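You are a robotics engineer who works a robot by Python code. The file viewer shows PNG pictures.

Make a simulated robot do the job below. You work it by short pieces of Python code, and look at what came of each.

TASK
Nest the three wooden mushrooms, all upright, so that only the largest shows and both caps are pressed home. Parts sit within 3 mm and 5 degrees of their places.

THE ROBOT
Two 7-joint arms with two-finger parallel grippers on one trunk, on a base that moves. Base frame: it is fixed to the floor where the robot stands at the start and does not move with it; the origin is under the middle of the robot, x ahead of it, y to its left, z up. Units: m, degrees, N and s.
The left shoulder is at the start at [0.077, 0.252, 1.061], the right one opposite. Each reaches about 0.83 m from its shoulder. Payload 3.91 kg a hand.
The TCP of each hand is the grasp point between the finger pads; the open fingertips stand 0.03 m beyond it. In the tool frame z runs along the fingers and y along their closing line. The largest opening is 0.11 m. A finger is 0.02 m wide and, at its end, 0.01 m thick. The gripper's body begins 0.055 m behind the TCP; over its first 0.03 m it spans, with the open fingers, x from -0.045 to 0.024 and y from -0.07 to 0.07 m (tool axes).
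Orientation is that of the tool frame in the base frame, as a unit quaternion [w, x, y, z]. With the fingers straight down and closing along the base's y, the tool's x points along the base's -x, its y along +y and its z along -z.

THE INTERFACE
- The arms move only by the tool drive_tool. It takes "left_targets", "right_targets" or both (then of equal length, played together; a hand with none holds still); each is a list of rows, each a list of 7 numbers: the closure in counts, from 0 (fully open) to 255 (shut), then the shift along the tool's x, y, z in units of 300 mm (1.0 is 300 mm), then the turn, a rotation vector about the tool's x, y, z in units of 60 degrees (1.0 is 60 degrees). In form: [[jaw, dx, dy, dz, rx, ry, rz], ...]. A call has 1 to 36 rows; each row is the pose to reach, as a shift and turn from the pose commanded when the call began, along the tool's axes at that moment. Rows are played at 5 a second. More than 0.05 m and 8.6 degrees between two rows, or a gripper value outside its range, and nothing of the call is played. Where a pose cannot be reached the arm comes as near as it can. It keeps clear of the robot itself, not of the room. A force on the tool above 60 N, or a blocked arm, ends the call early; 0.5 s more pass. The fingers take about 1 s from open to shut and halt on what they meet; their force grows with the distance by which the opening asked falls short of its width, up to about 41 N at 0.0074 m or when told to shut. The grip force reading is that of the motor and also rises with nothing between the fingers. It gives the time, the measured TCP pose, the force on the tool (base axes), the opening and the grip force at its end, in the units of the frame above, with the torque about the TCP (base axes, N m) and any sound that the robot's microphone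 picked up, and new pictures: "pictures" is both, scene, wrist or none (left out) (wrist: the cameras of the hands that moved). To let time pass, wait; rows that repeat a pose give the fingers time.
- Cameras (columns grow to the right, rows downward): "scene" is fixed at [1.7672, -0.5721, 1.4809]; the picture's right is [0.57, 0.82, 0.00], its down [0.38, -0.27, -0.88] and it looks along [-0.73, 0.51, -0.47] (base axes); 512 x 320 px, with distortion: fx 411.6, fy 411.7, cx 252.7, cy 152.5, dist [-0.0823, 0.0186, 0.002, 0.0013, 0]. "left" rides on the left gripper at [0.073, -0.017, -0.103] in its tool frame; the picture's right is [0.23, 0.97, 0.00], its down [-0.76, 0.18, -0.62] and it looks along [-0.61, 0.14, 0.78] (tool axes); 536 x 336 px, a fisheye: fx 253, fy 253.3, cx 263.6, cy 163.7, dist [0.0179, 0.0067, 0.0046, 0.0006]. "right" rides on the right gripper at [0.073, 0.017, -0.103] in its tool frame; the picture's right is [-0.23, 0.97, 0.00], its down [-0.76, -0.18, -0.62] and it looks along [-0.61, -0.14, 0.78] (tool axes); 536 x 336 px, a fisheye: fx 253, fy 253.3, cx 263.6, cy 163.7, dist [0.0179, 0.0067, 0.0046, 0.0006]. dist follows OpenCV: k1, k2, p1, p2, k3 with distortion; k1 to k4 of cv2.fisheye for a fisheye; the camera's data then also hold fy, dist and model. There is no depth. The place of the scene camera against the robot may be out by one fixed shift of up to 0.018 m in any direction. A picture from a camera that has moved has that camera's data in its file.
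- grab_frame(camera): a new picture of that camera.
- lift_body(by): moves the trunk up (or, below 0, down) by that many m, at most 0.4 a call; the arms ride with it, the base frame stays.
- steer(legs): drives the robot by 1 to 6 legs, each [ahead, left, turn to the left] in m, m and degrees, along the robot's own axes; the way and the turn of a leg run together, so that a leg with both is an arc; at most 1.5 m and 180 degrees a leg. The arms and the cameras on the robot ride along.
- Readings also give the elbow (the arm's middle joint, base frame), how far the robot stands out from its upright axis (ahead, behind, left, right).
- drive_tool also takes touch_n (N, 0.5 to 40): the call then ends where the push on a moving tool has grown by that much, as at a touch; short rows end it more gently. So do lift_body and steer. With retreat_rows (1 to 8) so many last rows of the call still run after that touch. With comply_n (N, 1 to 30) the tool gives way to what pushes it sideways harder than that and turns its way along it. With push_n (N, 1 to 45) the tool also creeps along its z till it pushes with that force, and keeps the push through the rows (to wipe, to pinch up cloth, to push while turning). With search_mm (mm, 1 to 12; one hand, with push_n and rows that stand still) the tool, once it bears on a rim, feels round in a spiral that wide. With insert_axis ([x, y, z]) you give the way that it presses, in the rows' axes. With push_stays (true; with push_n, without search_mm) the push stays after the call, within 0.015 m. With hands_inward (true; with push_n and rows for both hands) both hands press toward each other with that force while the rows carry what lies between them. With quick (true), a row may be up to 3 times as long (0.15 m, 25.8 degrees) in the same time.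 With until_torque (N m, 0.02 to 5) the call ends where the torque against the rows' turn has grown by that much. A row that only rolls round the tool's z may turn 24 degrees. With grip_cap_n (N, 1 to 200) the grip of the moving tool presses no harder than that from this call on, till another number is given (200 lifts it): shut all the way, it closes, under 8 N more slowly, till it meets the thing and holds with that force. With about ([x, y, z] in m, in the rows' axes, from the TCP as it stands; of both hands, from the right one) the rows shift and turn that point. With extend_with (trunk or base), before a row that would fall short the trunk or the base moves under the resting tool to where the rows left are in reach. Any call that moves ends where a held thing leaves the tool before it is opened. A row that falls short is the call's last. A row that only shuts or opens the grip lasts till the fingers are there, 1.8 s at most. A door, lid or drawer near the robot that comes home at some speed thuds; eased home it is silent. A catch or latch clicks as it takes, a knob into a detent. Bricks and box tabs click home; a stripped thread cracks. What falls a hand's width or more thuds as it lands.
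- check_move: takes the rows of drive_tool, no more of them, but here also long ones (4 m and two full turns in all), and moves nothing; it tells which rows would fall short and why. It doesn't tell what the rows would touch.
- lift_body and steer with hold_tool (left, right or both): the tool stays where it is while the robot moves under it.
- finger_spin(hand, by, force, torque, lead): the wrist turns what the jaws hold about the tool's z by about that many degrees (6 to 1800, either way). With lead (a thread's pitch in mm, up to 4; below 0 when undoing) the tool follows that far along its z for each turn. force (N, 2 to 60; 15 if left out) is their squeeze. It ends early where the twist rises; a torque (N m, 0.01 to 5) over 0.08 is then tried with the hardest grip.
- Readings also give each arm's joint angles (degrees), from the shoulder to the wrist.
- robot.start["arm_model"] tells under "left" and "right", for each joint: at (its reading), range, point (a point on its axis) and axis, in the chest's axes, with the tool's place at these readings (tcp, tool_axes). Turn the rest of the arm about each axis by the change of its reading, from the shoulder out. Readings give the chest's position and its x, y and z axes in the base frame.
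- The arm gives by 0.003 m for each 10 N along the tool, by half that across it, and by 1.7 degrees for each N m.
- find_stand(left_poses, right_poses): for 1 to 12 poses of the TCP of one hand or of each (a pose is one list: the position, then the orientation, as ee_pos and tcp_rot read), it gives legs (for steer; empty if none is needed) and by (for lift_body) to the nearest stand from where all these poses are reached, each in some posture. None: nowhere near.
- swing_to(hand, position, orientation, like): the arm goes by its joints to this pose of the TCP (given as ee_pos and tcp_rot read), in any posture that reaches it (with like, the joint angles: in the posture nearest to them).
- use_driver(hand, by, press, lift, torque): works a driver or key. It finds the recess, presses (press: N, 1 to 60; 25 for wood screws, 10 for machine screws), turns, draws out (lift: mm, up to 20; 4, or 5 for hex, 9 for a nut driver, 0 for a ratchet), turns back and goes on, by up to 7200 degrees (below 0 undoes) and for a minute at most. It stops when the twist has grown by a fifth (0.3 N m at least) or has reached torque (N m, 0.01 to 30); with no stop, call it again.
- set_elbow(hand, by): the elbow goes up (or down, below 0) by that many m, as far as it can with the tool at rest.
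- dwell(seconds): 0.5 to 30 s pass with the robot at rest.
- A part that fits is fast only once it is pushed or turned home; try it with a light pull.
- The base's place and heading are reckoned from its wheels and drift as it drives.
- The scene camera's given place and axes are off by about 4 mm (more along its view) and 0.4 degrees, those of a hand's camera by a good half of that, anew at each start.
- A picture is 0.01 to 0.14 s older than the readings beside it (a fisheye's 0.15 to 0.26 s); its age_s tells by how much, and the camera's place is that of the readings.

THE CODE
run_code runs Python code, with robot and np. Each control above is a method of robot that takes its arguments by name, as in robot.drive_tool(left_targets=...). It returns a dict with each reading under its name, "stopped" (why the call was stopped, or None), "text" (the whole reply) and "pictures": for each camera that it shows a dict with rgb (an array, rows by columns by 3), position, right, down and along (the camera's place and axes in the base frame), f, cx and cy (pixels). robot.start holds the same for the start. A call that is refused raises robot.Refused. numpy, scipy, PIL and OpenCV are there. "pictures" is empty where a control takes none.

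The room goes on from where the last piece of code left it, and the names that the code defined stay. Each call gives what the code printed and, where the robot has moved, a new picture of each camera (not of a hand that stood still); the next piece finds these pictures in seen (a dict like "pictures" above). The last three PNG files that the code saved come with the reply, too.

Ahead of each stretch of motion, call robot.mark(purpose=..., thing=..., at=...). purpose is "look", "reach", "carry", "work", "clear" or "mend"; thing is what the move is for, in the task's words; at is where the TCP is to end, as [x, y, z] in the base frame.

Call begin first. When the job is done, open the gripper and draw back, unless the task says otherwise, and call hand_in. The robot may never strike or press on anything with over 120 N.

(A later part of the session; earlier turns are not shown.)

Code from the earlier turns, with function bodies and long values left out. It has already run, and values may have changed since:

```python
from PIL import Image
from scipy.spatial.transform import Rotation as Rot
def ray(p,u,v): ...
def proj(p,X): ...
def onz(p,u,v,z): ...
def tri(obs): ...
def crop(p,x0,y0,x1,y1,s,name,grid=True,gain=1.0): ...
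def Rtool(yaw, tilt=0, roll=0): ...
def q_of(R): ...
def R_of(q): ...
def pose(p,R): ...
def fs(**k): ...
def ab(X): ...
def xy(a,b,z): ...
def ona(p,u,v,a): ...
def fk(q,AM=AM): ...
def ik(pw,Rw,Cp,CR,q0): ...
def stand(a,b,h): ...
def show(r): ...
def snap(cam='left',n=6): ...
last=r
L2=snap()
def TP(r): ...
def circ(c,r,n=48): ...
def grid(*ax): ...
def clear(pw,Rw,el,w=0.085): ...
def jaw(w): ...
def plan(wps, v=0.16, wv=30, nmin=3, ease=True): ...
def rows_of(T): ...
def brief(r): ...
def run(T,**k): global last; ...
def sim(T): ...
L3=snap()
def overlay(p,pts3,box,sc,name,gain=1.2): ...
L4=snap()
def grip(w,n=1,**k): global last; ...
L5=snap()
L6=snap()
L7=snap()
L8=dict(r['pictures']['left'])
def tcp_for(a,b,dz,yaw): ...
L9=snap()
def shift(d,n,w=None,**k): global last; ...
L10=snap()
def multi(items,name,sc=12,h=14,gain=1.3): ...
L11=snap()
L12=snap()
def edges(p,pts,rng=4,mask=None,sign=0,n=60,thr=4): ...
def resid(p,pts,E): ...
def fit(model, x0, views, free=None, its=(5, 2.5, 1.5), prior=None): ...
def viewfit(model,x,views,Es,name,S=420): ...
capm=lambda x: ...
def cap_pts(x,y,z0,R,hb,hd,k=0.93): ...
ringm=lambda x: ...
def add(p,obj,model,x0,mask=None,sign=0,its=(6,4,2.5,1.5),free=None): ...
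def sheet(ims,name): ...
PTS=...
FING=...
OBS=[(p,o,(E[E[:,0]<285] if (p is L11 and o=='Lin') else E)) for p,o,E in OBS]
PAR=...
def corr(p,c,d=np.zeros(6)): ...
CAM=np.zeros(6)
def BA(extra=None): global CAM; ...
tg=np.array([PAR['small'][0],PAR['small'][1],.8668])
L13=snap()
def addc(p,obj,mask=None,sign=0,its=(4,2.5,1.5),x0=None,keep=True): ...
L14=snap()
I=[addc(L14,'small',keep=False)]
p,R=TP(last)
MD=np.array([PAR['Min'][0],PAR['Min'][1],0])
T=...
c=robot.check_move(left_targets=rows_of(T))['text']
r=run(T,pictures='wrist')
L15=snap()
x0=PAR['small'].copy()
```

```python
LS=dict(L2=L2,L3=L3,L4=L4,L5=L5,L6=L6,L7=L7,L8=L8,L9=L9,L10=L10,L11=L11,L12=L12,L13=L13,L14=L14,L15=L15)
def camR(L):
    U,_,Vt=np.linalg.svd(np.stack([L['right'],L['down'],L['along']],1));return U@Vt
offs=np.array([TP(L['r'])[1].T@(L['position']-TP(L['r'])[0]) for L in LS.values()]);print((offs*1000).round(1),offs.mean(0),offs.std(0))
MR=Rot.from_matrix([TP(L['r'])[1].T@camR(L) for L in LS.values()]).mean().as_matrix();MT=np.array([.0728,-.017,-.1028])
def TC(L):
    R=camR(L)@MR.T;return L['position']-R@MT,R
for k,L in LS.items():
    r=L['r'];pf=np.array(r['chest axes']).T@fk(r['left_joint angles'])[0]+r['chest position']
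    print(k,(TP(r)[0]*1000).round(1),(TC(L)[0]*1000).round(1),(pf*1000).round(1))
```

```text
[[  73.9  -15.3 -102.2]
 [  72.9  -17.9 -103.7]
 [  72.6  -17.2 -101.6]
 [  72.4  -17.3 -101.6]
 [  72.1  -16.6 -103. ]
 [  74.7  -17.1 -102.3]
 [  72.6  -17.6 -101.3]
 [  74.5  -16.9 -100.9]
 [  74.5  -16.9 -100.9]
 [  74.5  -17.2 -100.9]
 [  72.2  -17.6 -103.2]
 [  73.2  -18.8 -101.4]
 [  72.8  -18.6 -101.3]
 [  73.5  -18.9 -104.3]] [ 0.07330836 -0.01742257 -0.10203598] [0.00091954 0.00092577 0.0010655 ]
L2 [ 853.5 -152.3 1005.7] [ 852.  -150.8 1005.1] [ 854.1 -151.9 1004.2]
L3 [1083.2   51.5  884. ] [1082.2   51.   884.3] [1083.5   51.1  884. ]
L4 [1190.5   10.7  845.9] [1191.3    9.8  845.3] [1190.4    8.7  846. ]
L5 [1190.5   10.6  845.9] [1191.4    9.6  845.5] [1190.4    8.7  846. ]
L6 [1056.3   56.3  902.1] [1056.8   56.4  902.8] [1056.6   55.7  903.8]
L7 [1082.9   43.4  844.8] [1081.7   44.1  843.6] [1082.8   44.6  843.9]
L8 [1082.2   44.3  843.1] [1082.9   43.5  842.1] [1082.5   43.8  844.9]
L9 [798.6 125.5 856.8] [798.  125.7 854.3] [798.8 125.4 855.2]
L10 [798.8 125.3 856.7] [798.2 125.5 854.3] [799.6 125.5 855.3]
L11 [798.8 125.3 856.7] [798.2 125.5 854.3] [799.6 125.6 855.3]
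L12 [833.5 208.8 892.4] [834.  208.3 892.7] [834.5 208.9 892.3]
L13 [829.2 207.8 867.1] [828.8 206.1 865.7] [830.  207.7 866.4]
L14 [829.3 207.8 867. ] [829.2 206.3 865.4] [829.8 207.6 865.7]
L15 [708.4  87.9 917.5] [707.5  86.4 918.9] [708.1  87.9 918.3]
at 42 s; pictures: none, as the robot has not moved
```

```python
def TPraw(r): return np.array(r['left_ee_pos']),R_of(r['left_tcp_rot'])
def FKp(r): return np.array(r['chest axes']).T@fk(r['left_joint angles'])[0]+r['chest position']
def fuse(L):
    r=L['r'];p1,R1=TPraw(r);p2,R2=TC(L)
    r['fused']=((p1+p2+FKp(r))/3,Rot.from_matrix([R1,R2]).mean().as_matrix())
def TP(r):
    if 'fused' in r: return r['fused'][0].copy(),r['fused'][1]
    p,R=TPraw(r);return (p+FKp(r))/2,R
for L in LS.values(): fuse(L)
def look():
    L=snap();L['r']=last;fuse(L);p,R=TP(last);print('fused',(p*1000).round(1),'z axis deg',np.degrees(R[:2,2]).round(2));return L
def corr(p,c,d=np.zeros(6)):
    t,R=TP(p['r']);q=dict(p);R=R@Rot.from_rotvec(d[3:]).as_matrix()
    Rc=R@Rot.from_rotvec(c[3:6]).as_matrix()@MR
    q['position']=t+d[:3]+R@(MT+c[:3]);q['right'],q['down'],q['along']=Rc.T
    return q
PTS+=[(L15,'c1',66.8,108.2),(L15,'c0',332.7,9.4),(L2,'c0',502,35.3)];PAR['c0']=np.array([.634,.12,.81])
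FING+=[(L15,1,-1,243.5,107),(L15,1,1,284,115.7)]
addc(L13,'Lin',None,1);addc(L13,'red',lambda u,v:(u<62 or v>132) and v<176)
BA()
x0=PAR['small'].copy();x0[:3]=TP(last)[0]+[0,0,PAR['small'][2]-TP(L14['r'])[0][2]]
sheet([addc(L13,'small',keep=False),addc(L15,'small',x0=x0,keep=False),addc(L15,'Min',lambda u,v:v<109,1,keep=False)],'a.png')
```

```text
[799.28 124.86 870.56  23.82] [(60, 0.16)]
  in tool [ 30.4 -82.2  -4.2]
[891.77  66.91 809.52  45.15   7.93  27.7 ] [(26, 0.42)]
  in tool [ -62.  -140.5   56.6]
cost 70.28058777219466 cam [ 1.54  1.78  1.41 -1.63 -1.08  3.24] [0.38 0.33 0.54 1.76 2.21 1.67] [ 9.9   0.79 -0.14]
[[-0.  -0.4 -0.3 -0.1 -0.3 -0. ]
 [-0.3  0.3 -0.   0.2 -0.4  0.2]
 [-3.9 -1.7  1.9  0.2  0.6 -0.2]
 [-0.2  0.  -0.1  0.1  0.2  0.3]
 [-0.1  0.3 -0.4 -0.2 -0.   0.3]
 [ 0.3  0.1  0.3  0.   0.2 -0.4]
 [ 0.2 -0.1  0.2  0.3 -0.3  0.5]
 [ 0.1  0.1 -0.1 -0.4  0.2 -0.1]
 [ 0.1 -0.3  0.5  0.2  0.1 -0.5]]
small [828.9 208.8 835.2  11.8   6.5   7.5] [0.5 0.3 0.7 0.1 0.7 0.9]
brown [779.4   9.9 810.6  21.8   7.5  13.8] [0.5 0.5 0.7 0.2 0.8 1.1]
red [890.4  67.9 810.1  44.3   8.4  27.5] [0.7 0.5 0.8 0.3 1.1 1.5]
Lin [798.7 125.7 871.4  23.7] [0.4 0.3 0.6 0.1]
Lin6 [1082.9   46.   860.1   23.6] [1.2 0.4 0.6 0.2]
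Min [706.9  89.7 853.7  13.1] [0.4 0.4 0.6 0.1]
sb [1061.1   14.7  803.2] [3.  1.9 3. ]
gus [1125.1  -46.4  800.3] [1.3 1.2 1.1]
c1 [ 769.3 -117.3  810.5] [0.7 0.8 0.7]
c2 [887.  269.1 810.7] [1.1 0.8 0.7]
c3 [1023.2   23.8  810.5] [0.7 0.6 0.8]
c0 [632.8 127.2 812.8] [0.6 0.7 1.5]
[828.42 208.67 835.18  11.79   6.48   7.54] [(58, 0.33)]
  in tool [ 0.9  1.5 31.2]
[707.37  87.74 887.34  11.61   6.48   7.54] [(55, 0.53)]
  in tool [ 0.5  0.3 30.9]
[706.81  89.9  853.66  13.39] [(41, 0.5)]
  in tool [ 1.   2.4 64.6]
at 42 s; pictures: a.png
```

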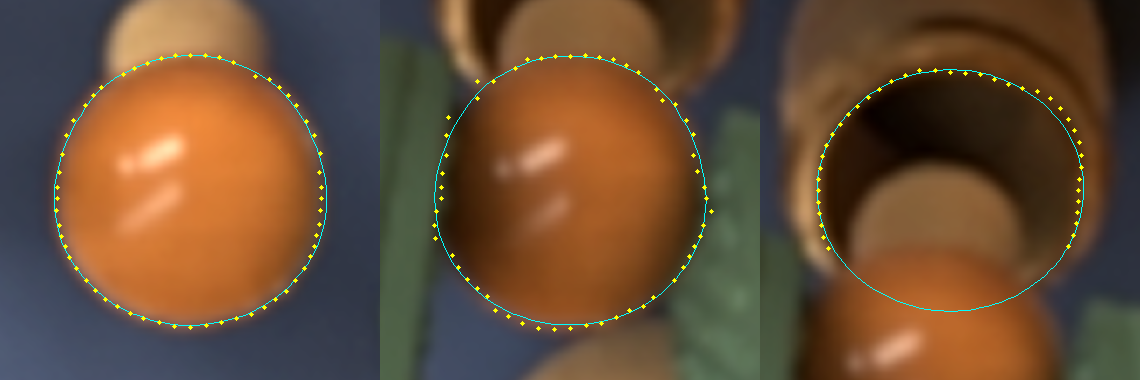

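```python
p,R=TP(last);tg=p+[-.0005,.0021,-.0335]
robot.mark(purpose='carry',thing='smallest mushroom',at=tg.tolist())
r=run(plan([(tg+[0,0,.022],0,0,0),(tg,0,0,0)],v=0.04),pictures='wrist');L16=look()
crop(L16,200,50,330,180,8,'a.png',gain=1.3)
S16=snap('scene');crop(S16,215,125,255,165,20,'b.png',gain=1.6)
```

```text
stopped None
clock 44.3
left_ee_pos [0.7066, 0.0912, 0.8847]
left_tcp_rot [0.001, 0.001, 1.0, -0.001]
left_contact_force [0.7, -0.9, 0.0]
left_ft_torque [-0.03, 0.02, 0.02]
left_gripper_width 0.0218
left_finger_force 7.6
left_joint angles [105.3, 101.6, -71.1, 136.5, 93.9, -88.7, 23.2]
left_elbow [0.4118, 0.186, 1.0825]
robot x, y, heading [0.4916, -0.3908, 12.2]
chest position [0.5526, -0.3817, 1.0681]
left joints allow a turn about the tool's z of: [190.0, -140.0]
stops so far: 1
err mm [-0.9  1.7 -0. ]
fused [706.6  90.7 884.3] z axis deg [ 0.13 -0.12]
at 44 s; pictures: scene, left, a.png, b.png
```

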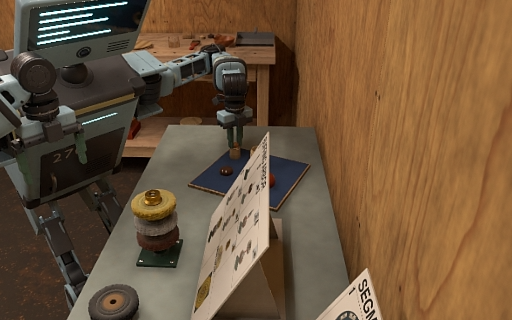

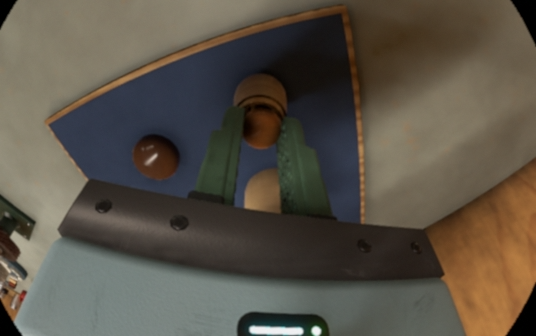

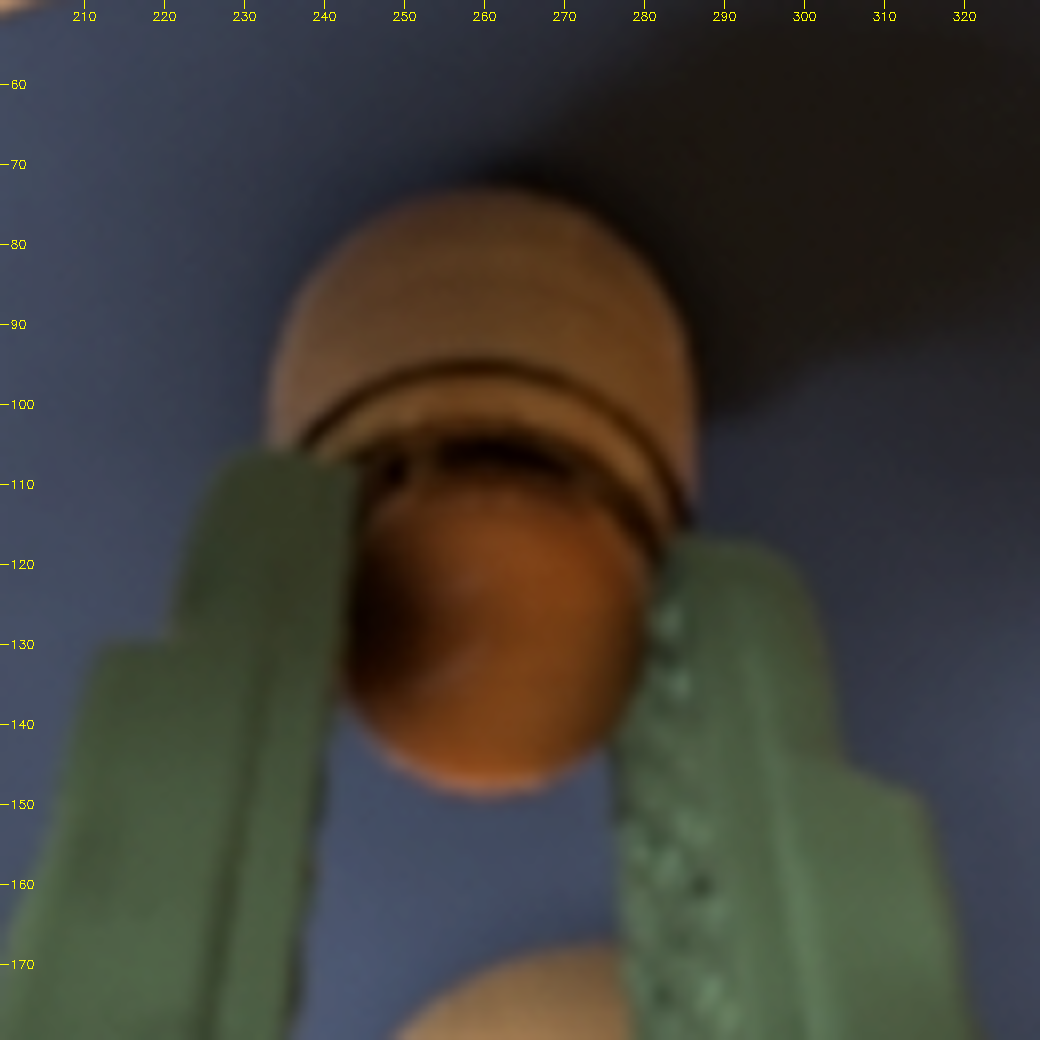

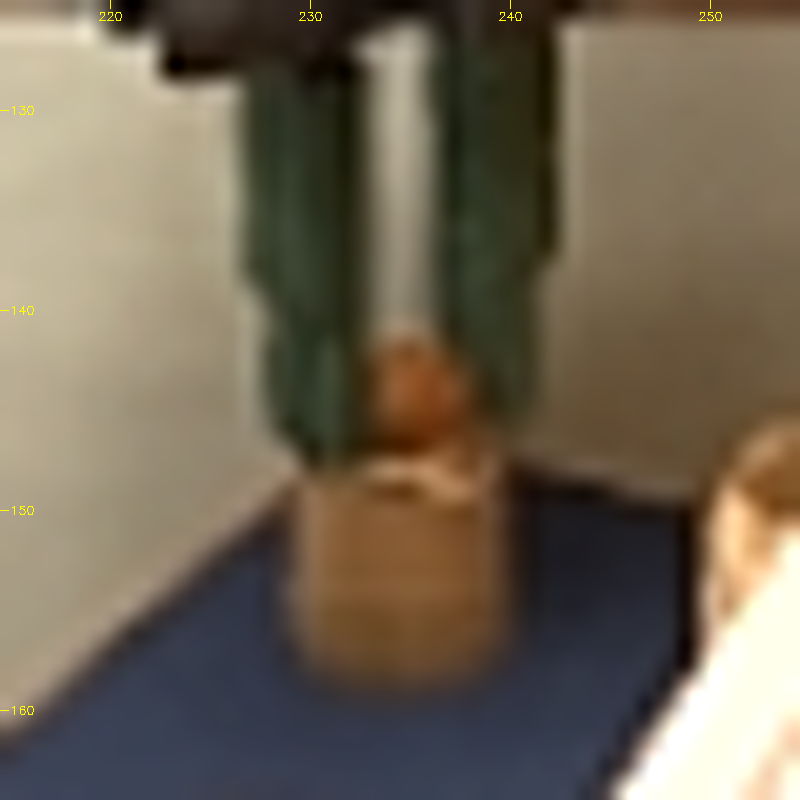

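```python
robot.mark(purpose='clear',thing='smallest mushroom',at=TP(last)[0].tolist())
r=grip(0.036,pictures='wrist');L17=look()
crop(L17,200,50,330,180,8,'a.png',gain=1.8)
sheet([addc(L17,'Min',None,1,keep=False),addc(L17,'brown')],'b.png')
```

```text
stopped None
clock 44.8
left_ee_pos [0.7065, 0.0912, 0.8846]
left_tcp_rot [0.001, 0.001, 1.0, -0.001]
left_contact_force [1.5, 0.2, -0.8]
left_ft_torque [-0.01, -0.02, -0.01]
left_gripper_width 0.0357
left_finger_force 0.1
left_joint angles [105.3, 101.6, -71.1, 136.5, 93.9, -88.7, 23.2]
left_elbow [0.4118, 0.186, 1.0825]
robot x, y, heading [0.4916, -0.3908, 12.2]
chest position [0.5526, -0.3817, 1.0681]
left joints allow a turn about the tool's z of: [190.0, -140.0]
stops so far: 1
fused [706.6  90.8 884.3] z axis deg [ 0.12 -0.12]
[706.33  89.72 853.66  12.88] [(54, 0.35)]
  in tool [ 0.3 -1.  30.6]
[778.75  10.13 810.61  21.82   7.45  13.75] [(60, 0.37)]
  in tool [-72.2 -80.3  74. ]
at 45 s; pictures: scene, left, a.png, b.png
```

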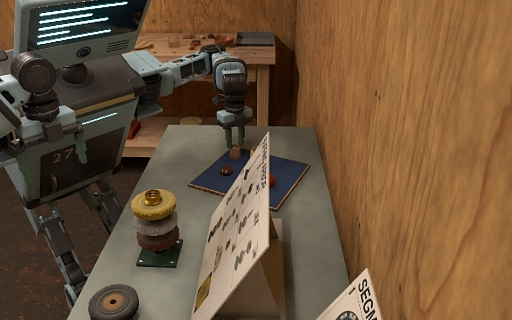

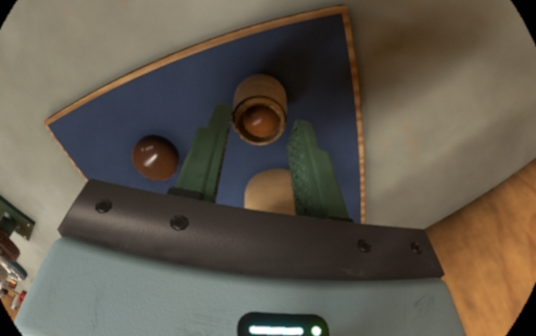

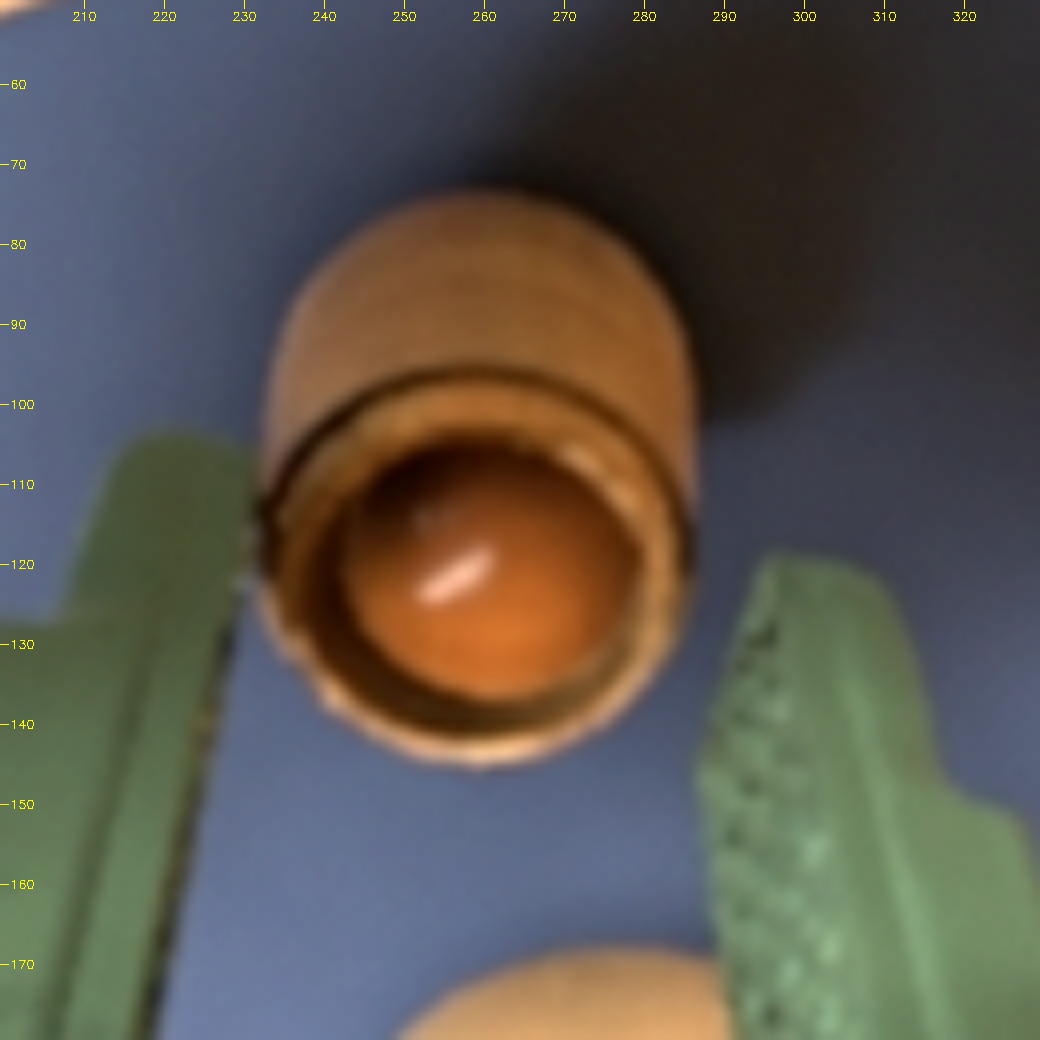

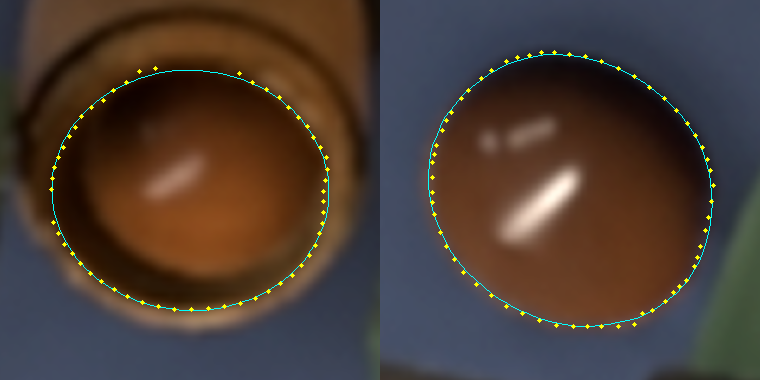

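```python
p,R=TP(last);tg=np.array([.7792,.0099,.8442])
T=plan([(p+[.004,-.004,.012],0,0,.045),((p+tg)/2*[1,1,0]+[0,0,.898],0,0,.062),(tg+[-.003,.003,.035],0,0,.062),(tg+[0,0,.018],0,0,.062),(tg,0,0,.062)],v=0.10)
c=robot.check_move(left_targets=rows_of(T))['text'];print(c);assert 'every row' in c
robot.mark(purpose='reach',thing='cap of the middle mushroom',at=tg.tolist())
r=run(T,pictures='wrist');L18=look()
sheet([addc(L18,'brown'),addc(L18,'Lin',None,1,keep=False),addc(L18,'red',lambda u,v:v<215,keep=False)],'b.png')
```

```text
every row is in reach
stopped None
clock 47.4
left_ee_pos [0.7799, 0.0098, 0.8444]
left_tcp_rot [0.001, 0.0, 1.0, 0.001]
left_contact_force [-0.6, 0.5, 0.1]
left_ft_torque [0.0, -0.02, -0.02]
left_gripper_width 0.063
left_finger_force 0.1
left_joint angles [104.6, 78.8, -75.8, 135.1, 85.2, -90.0, 43.8]
left_elbow [0.5358, 0.2033, 1.0377]
robot x, y, heading [0.4916, -0.3908, 12.2]
chest position [0.5537, -0.3811, 1.0694]
left joints allow a turn about the tool's z of: [210.0, -120.0]
stops so far: 1
err mm [ 0.7 -0.1  0.2]
fused [780.4  10.  844.6] z axis deg [0.07 0.04]
[778.21  10.81 810.61  21.98   7.45  13.75] [(44, 0.71)]
  in tool [ 2.2  0.8 34. ]
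[796.28 125.26 871.42  22.3 ] [(34, 0.26)]
  in tool [-15.9 115.3 -26.7]
[889.49  67.19 810.08  44.04   8.44  27.51] [(7, 0.42)]
  in tool [-109.    57.3   34.7]
at 47 s; pictures: scene, left, b.png
```

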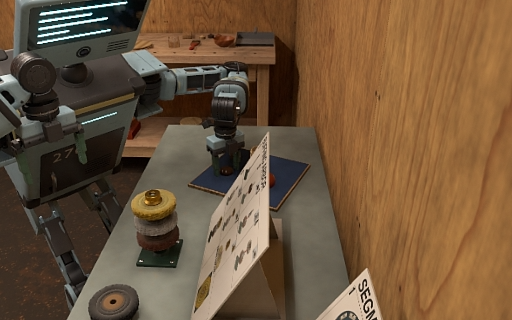

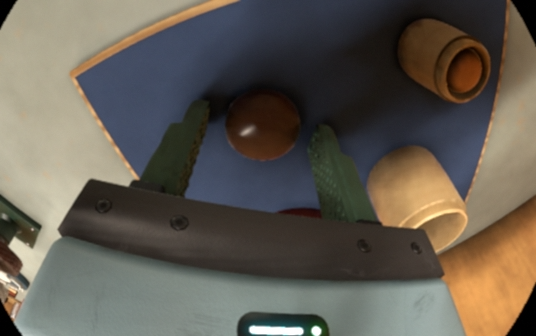

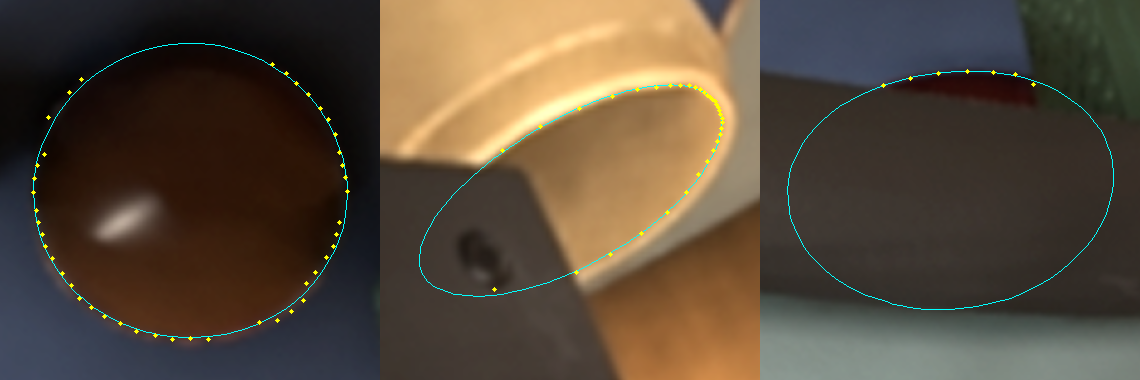

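```python
r=grip(0,grip_cap_n=38,pictures='wrist');L19=look()
assert 0.038<r['left_gripper_width']<0.046
p,R=TP(last);MD=np.array([.7066+.0017,.0897,0]);zb=p[2]
T=plan([(p+[-.001,.001,.022],0,0,0),(p+[-.02,.022,.055],0,0,0),(MD+[.012,-.013,.907],0,0,0),(MD+[0,0,zb+.0431+.006],0,0,0)],v=0.09)
c=robot.check_move(left_targets=rows_of(T))['text'];print(c);assert 'every row' in c
robot.mark(purpose='carry',thing='cap of the middle mushroom',at=(MD+[0,0,zb+.037]).tolist())
r=run(T,pictures='wrist');L20=look()
def side(Ls,box,sc,name,gain=1.5,gam=1):
    x0,y0,x1,y1=box;ims=[]
    for L in Ls:
        im=np.clip(255*(L['rgbf']*gain/255)**gam,0,255).astype(np.uint8)
        crop(im,x0,y0,x1,y1,sc,'/tmp/t.bmp');ims.append(np.array(Image.open('/tmp/t.bmp')))
    Image.fromarray(np.hstack(ims)).save(name)
side([L18,L19,L20],(212,55,312,175),6,'a.png',1.8,.7)
```

```text
stopped None
clock 48.5
left_ee_pos [0.7798, 0.0098, 0.8444]
left_tcp_rot [0.001, 0.0, 1.0, 0.001]
left_contact_force [-0.3, -0.2, -0.2]
left_ft_torque [-0.01, 0.02, 0.0]
left_gripper_width 0.0427
left_finger_force 40.7
left_joint angles [104.6, 78.8, -75.8, 135.1, 85.2, -90.0, 43.8]
left_elbow [0.5378, 0.2002, 1.0387]
robot x, y, heading [0.4916, -0.3908, 12.2]
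chest position [0.5537, -0.3811, 1.0694]
left joints allow a turn about the tool's z of: [210.0, -120.0]
stops so far: 1
fused [780.3  10.  844.6] z axis deg [0.08 0.04]
every row is in reach
stopped None
clock 51.4
left_ee_pos [0.7087, 0.0882, 0.8927]
left_tcp_rot [0.001, 0.0, 1.0, 0.001]
left_contact_force [0.4, 0.1, 0.1]
left_ft_torque [-0.01, -0.01, 0.01]
left_gripper_width 0.0427
left_finger_force 40.6
left_joint angles [106.6, 101.2, -70.5, 136.5, 94.9, -90.3, 23.7]
left_elbow [0.4156, 0.1854, 1.08]
robot x, y, heading [0.4916, -0.3908, 12.2]
chest position [0.5536, -0.3811, 1.0694]
left joints allow a turn about the tool's z of: [190.0, -140.0]
stops so far: 1
err mm [ 0.4 -1.5 -1. ]
fused [708.8  89.3 892.9] z axis deg [0.1  0.09]
at 51 s; pictures: scene, left, a.png
```

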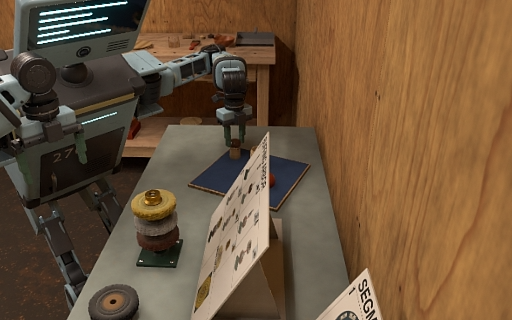

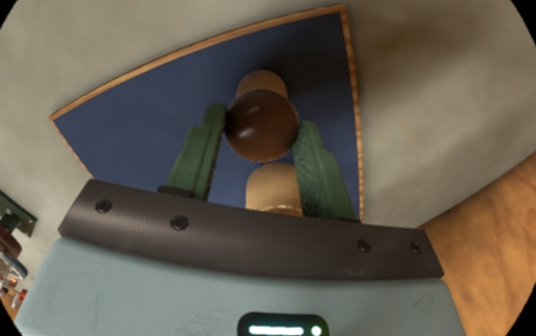

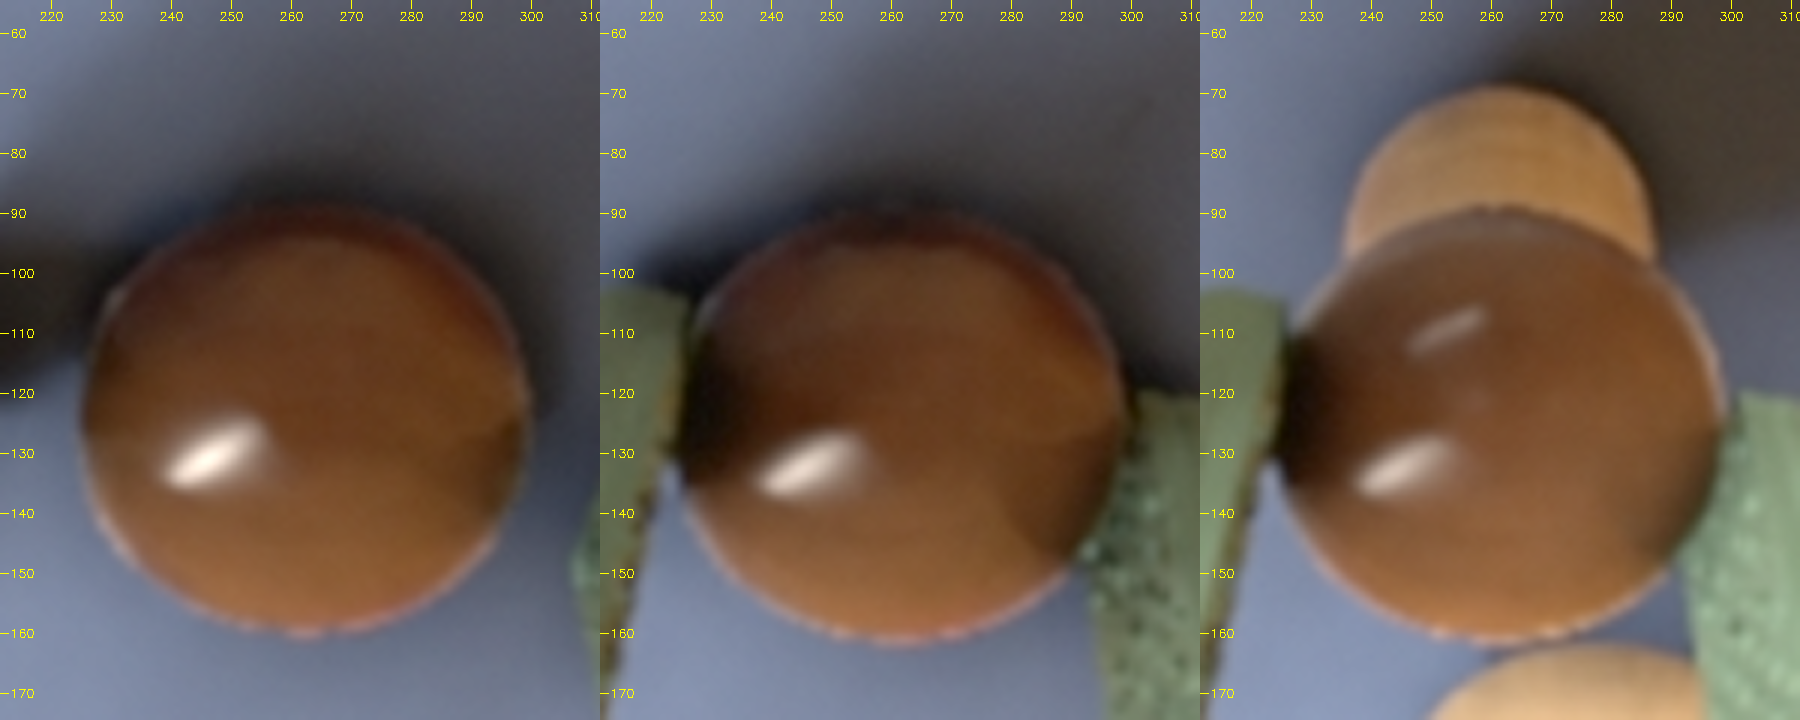

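```python
OBS=[o for o in OBS if not(o[0] is L18 and o[1]=='brown')]
p,R=TP(last);x0=PAR['brown'].copy();x0[:3]=p+[-.0015,0,-.034]
I=[addc(L20,'brown',lambda u,v:not(u<230 and 105<v<135) and not(u>285 and 120<v<152),x0=x0,keep=False)]
mb=np.array([.7066,.0897,.8115,.0185])
for L in(L15,L17,L20):
    vv=proj(corr(L,CAM),mb[:3])[0,1]
    I.append(addc(L,'Mb',lambda u,v:v<vv-3,x0=mb,keep=False))
    V=[(corr(L,CAM),'c',lambda u,v:v<vv-6,0)];fit(ringm,mb,V,free=[0,1],its=(4,2))
I.append(addc(L18,'Min',None,1,keep=False))
# shoulder and outer rim in L17
I.append(addc(L17,'sh',lambda u,v:v>126 or (u>280 and v>122),x0=np.array([.7066,.0897,.8537,.0152]),its=(1.5,1),keep=False))
sheet(I,'a.png')
```

```text
[707.79  90.14 858.92  22.43   7.45  13.75] [(42, 0.62)]
  in tool [ 1.1  0.8 34. ]
[708.17  89.79 811.5   19.24] [(25, 0.11)]
  in tool [ -0.5   2.3 106.7]
[707.28  89.6  811.5   18.5 ] [(23, 0.23)]
[707.89  89.98 811.5   19.16] [(27, 0.14)]
  in tool [-1.1 -0.6 72.8]
[707.1   89.85 811.5   18.5 ] [(25, 0.25)]
[709.14  89.73 811.5   18.97] [(25, 0.14)]
  in tool [-0.2  0.3 81.4]
[708.58  89.64 811.5   18.5 ] [(23, 0.17)]
[706.71  89.37 853.66  12.99] [(60, 0.25)]
  in tool [73.7 79.4 -9.1]
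[706.48  89.84 853.7   14.85] [(27, 0.18)]
  in tool [ 0.2 -0.9 30.6]
at 51 s; pictures: a.png
```

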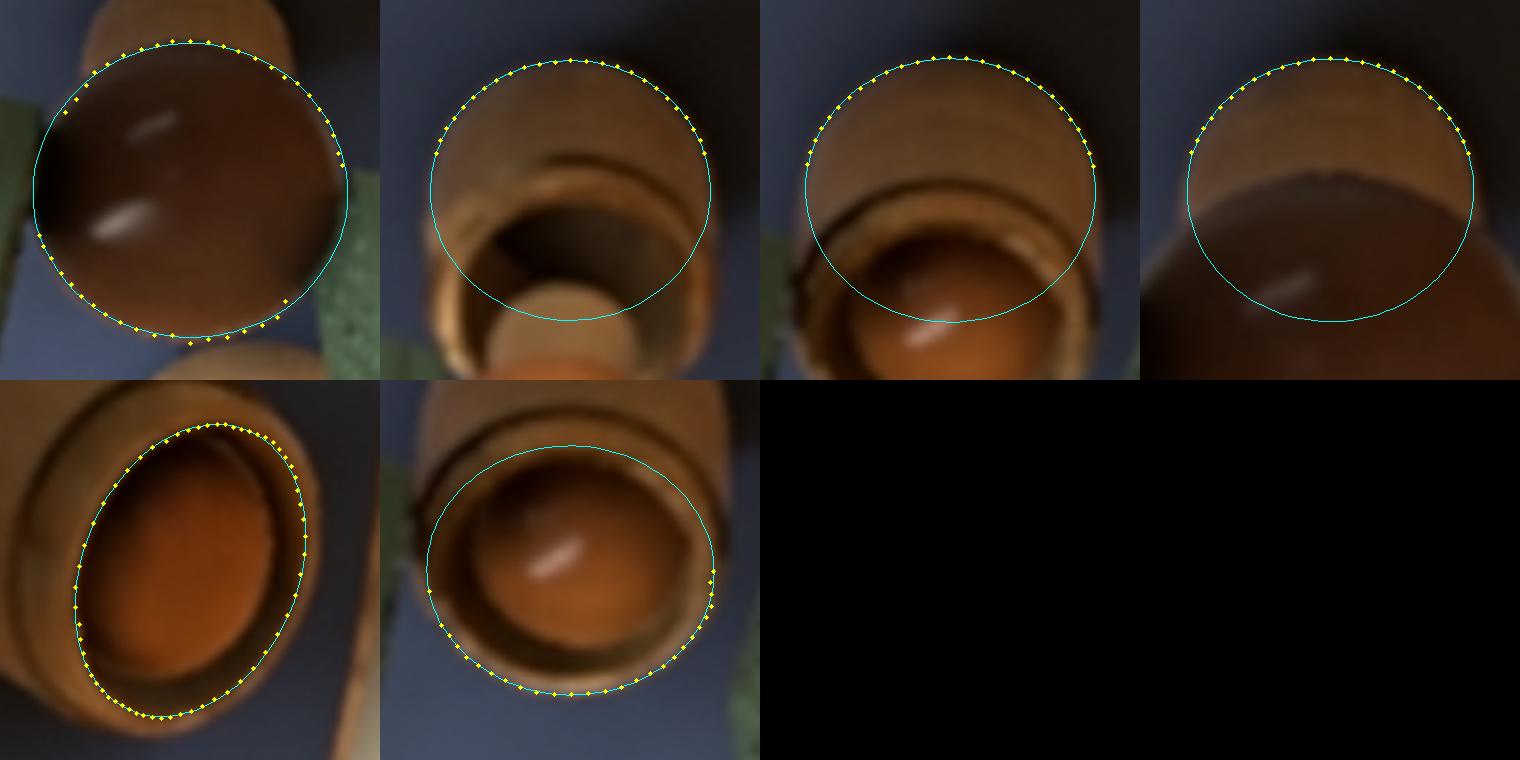

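```python
p,R=TP(last)
robot.mark(purpose='carry',thing='cap of the middle mushroom',at=(p+[0,0,-.011]).tolist())
r=shift([0,-.0002,-0.014],7,touch_n=4,pictures='wrist');L21=look()
side([L20,L21],(212,55,312,175),7,'a.png',1.8,.7)
```

```text
stopped stopped in row 7 (left hand): the force on the tool changed by as much as was asked; the commanded pose now lies on the row's line, as far along as the tool got
clock 53.4
left_ee_pos [0.709, 0.0892, 0.8831]
left_tcp_rot [0.001, 0.0, 1.0, 0.001]
left_contact_force [0.5, -0.5, 0.3]
left_ft_torque [-0.01, 0.0, 0.01]
left_gripper_width 0.0427
left_finger_force 41.0
left_joint angles [105.3, 101.1, -71.6, 136.7, 93.4, -88.6, 23.9]
left_elbow [0.4159, 0.1865, 1.0785]
robot x, y, heading [0.4916, -0.3908, 12.2]
chest position [0.5536, -0.3812, 1.0694]
left joints allow a turn about the tool's z of: [190.0, -140.0]
stops so far: 1
stopped in row 7 (left hand): the force on the tool changed by as much as was asked; the commanded pose now lies on the row's line, as far along as the tool got
fused [709.1  89.3 883.2] z axis deg [0.09 0.01]
at 53 s; pictures: scene, left, a.png
```

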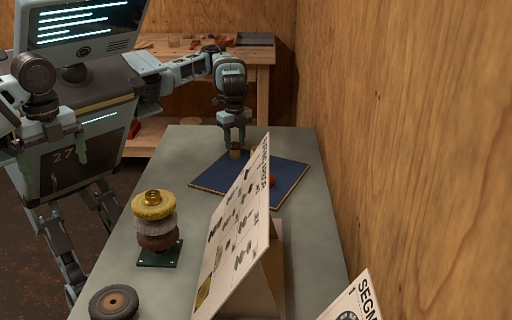

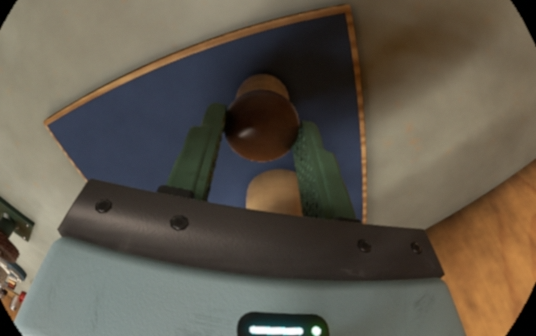

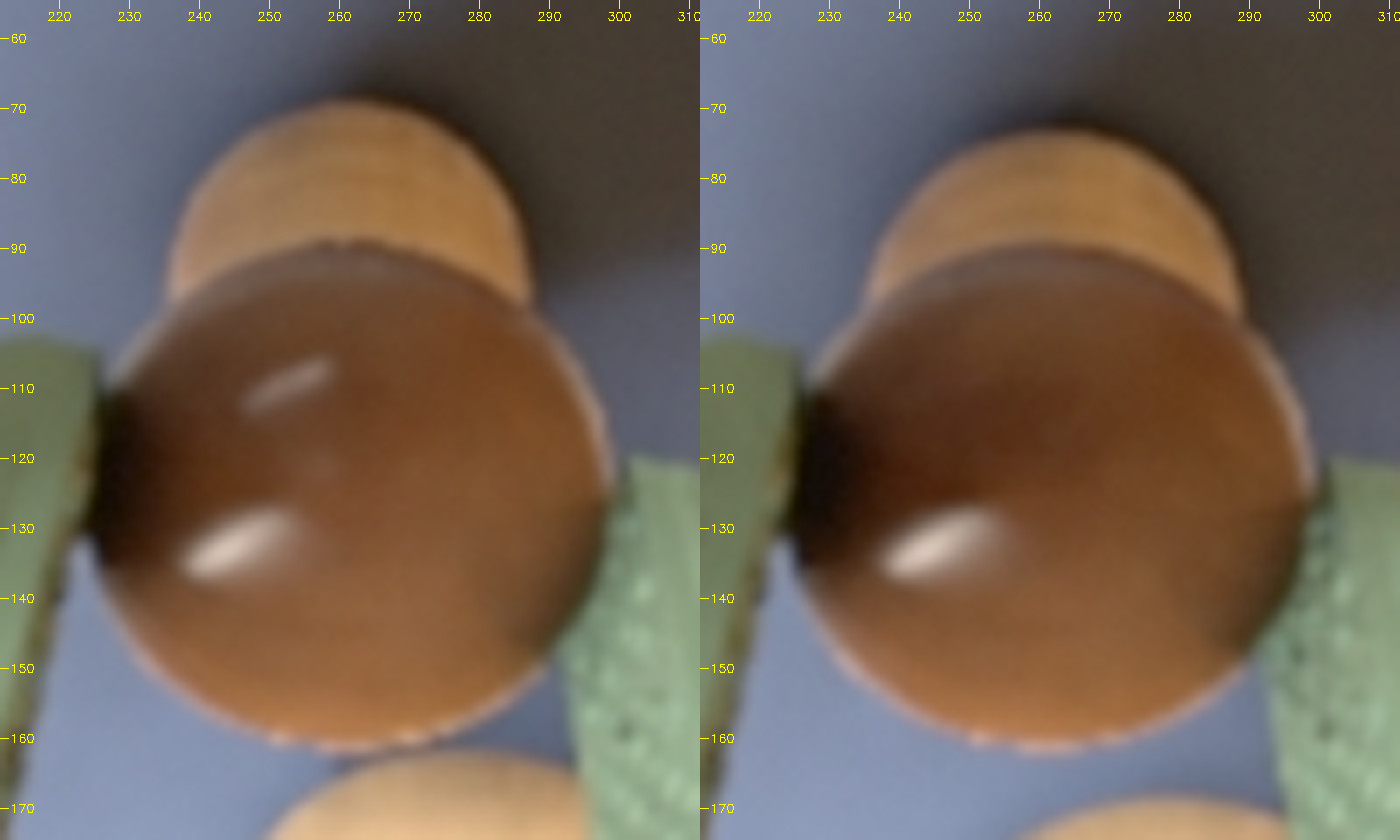

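```python
V=[(corr(L11,CAM),'c',lambda u,v:u>116,0)]
x,E=fit(ringm,[.7069,.0897,.8487,.0178],V,free=[2,3],its=(4,2,1.5));viewfit(ringm,x,V,E,'b.png')
robot.mark(purpose='work',thing='cap of the middle mushroom',at=(TP(last)[0]-[0,0,.001]).tolist())
r=shift([0,0,0],7,push_n=24,pictures='wrist');L22=look()
side([L21,L22],(212,55,312,175),7,'a.png',1.8,.7)
```

```text
[706.9   89.7  848.78  17.29] [(13, 0.09)]
stopped None
clock 55.2
left_ee_pos [0.7089, 0.0884, 0.8753]
left_tcp_rot [0.003, 0.001, 1.0, 0.002]
left_contact_force [-0.3, 1.3, 18.5]
left_ft_torque [0.04, 0.04, -0.03]
left_gripper_width 0.0428
left_finger_force 41.2
left_joint angles [104.2, 101.2, -72.2, 136.8, 91.9, -87.1, 24.1]
left_elbow [0.4168, 0.1838, 1.078]
robot x, y, heading [0.4916, -0.3907, 12.2]
chest position [0.552, -0.3833, 1.0681]
left joints allow a turn about the tool's z of: [190.0, -140.0]
heard: snap
stops so far: 1
fused [708.7  88.3 875.1] z axis deg [0.37 0.28]
at 55 s; pictures: scene, left, b.png, a.png
```

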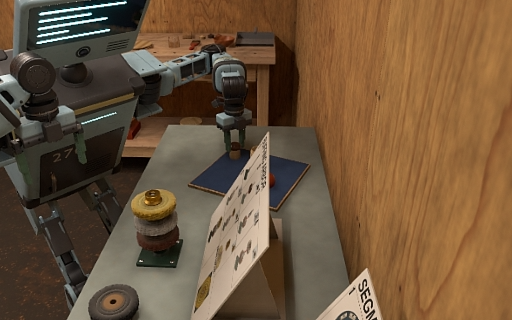

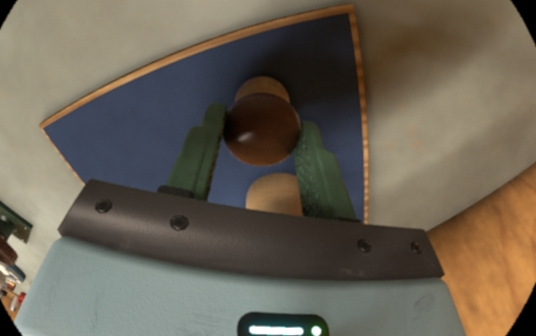

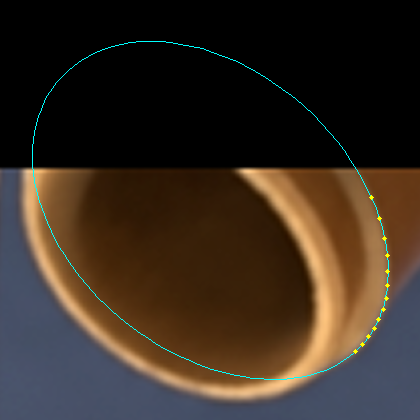

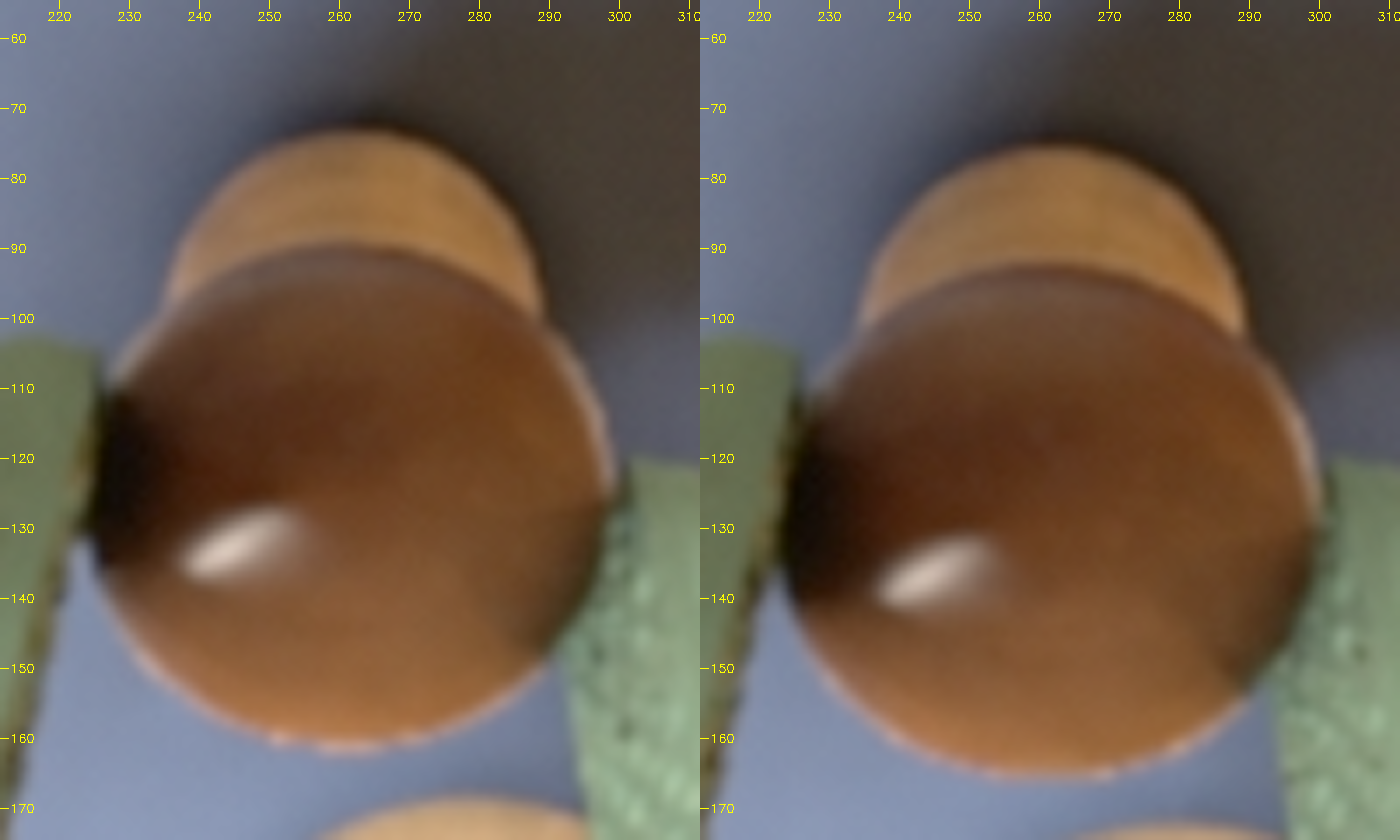

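```python
robot.mark(purpose='work',thing='cap of the middle mushroom',at=(TP(last)[0]+[0,0,.012]).tolist())
r=shift([0,0,.018],4,pictures='wrist');L23=look();S23=snap('scene')
side([L22,L23],(212,55,312,175),7,'a.png',1.8,.7)
side([S16,S23],(215,125,255,165),16,'b.png',1.6,.8)
p,R=TP(last);x0=PAR['brown'].copy();x0[:3]=p+[-.001,0,-.029];x0[3]=.02243
mk=lambda u,v:not(u<230 and 105<v<140) and not(u>285 and 120<v<156)
fit(capm,x0,[(corr(L23,CAM),'c',mk,0)],free=[0,1,2],its=(4,2,1.5));fit(capm,x0,[(corr(L23,CAM),'c',mk,0)],free=[1,2],its=(4,2,1.5))
```

```text
stopped None
clock 56.2
left_ee_pos [0.7082, 0.0903, 0.8872]
left_tcp_rot [0.002, 0.0, 1.0, 0.0]
left_contact_force [0.9, 0.0, 0.1]
left_ft_torque [-0.02, 0.03, -0.02]
left_gripper_width 0.0427
left_finger_force 40.8
left_joint angles [104.9, 101.4, -70.4, 136.7, 94.0, -89.0, 23.7]
left_elbow [0.414, 0.1842, 1.0783]
robot x, y, heading [0.4916, -0.3908, 12.2]
chest position [0.5525, -0.3823, 1.0682]
left joints allow a turn about the tool's z of: [190.0, -140.0]
stops so far: 1
fused [707.6  89.5 886.6] z axis deg [0.18 0.  ]
[706.35  90.16 857.91  22.43   7.45  13.75] [(38, 0.51)]
[706.56  90.08 857.43  22.43   7.45  13.75] [(37, 0.47)]
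at 56 s; pictures: scene, left, a.png, b.png
```

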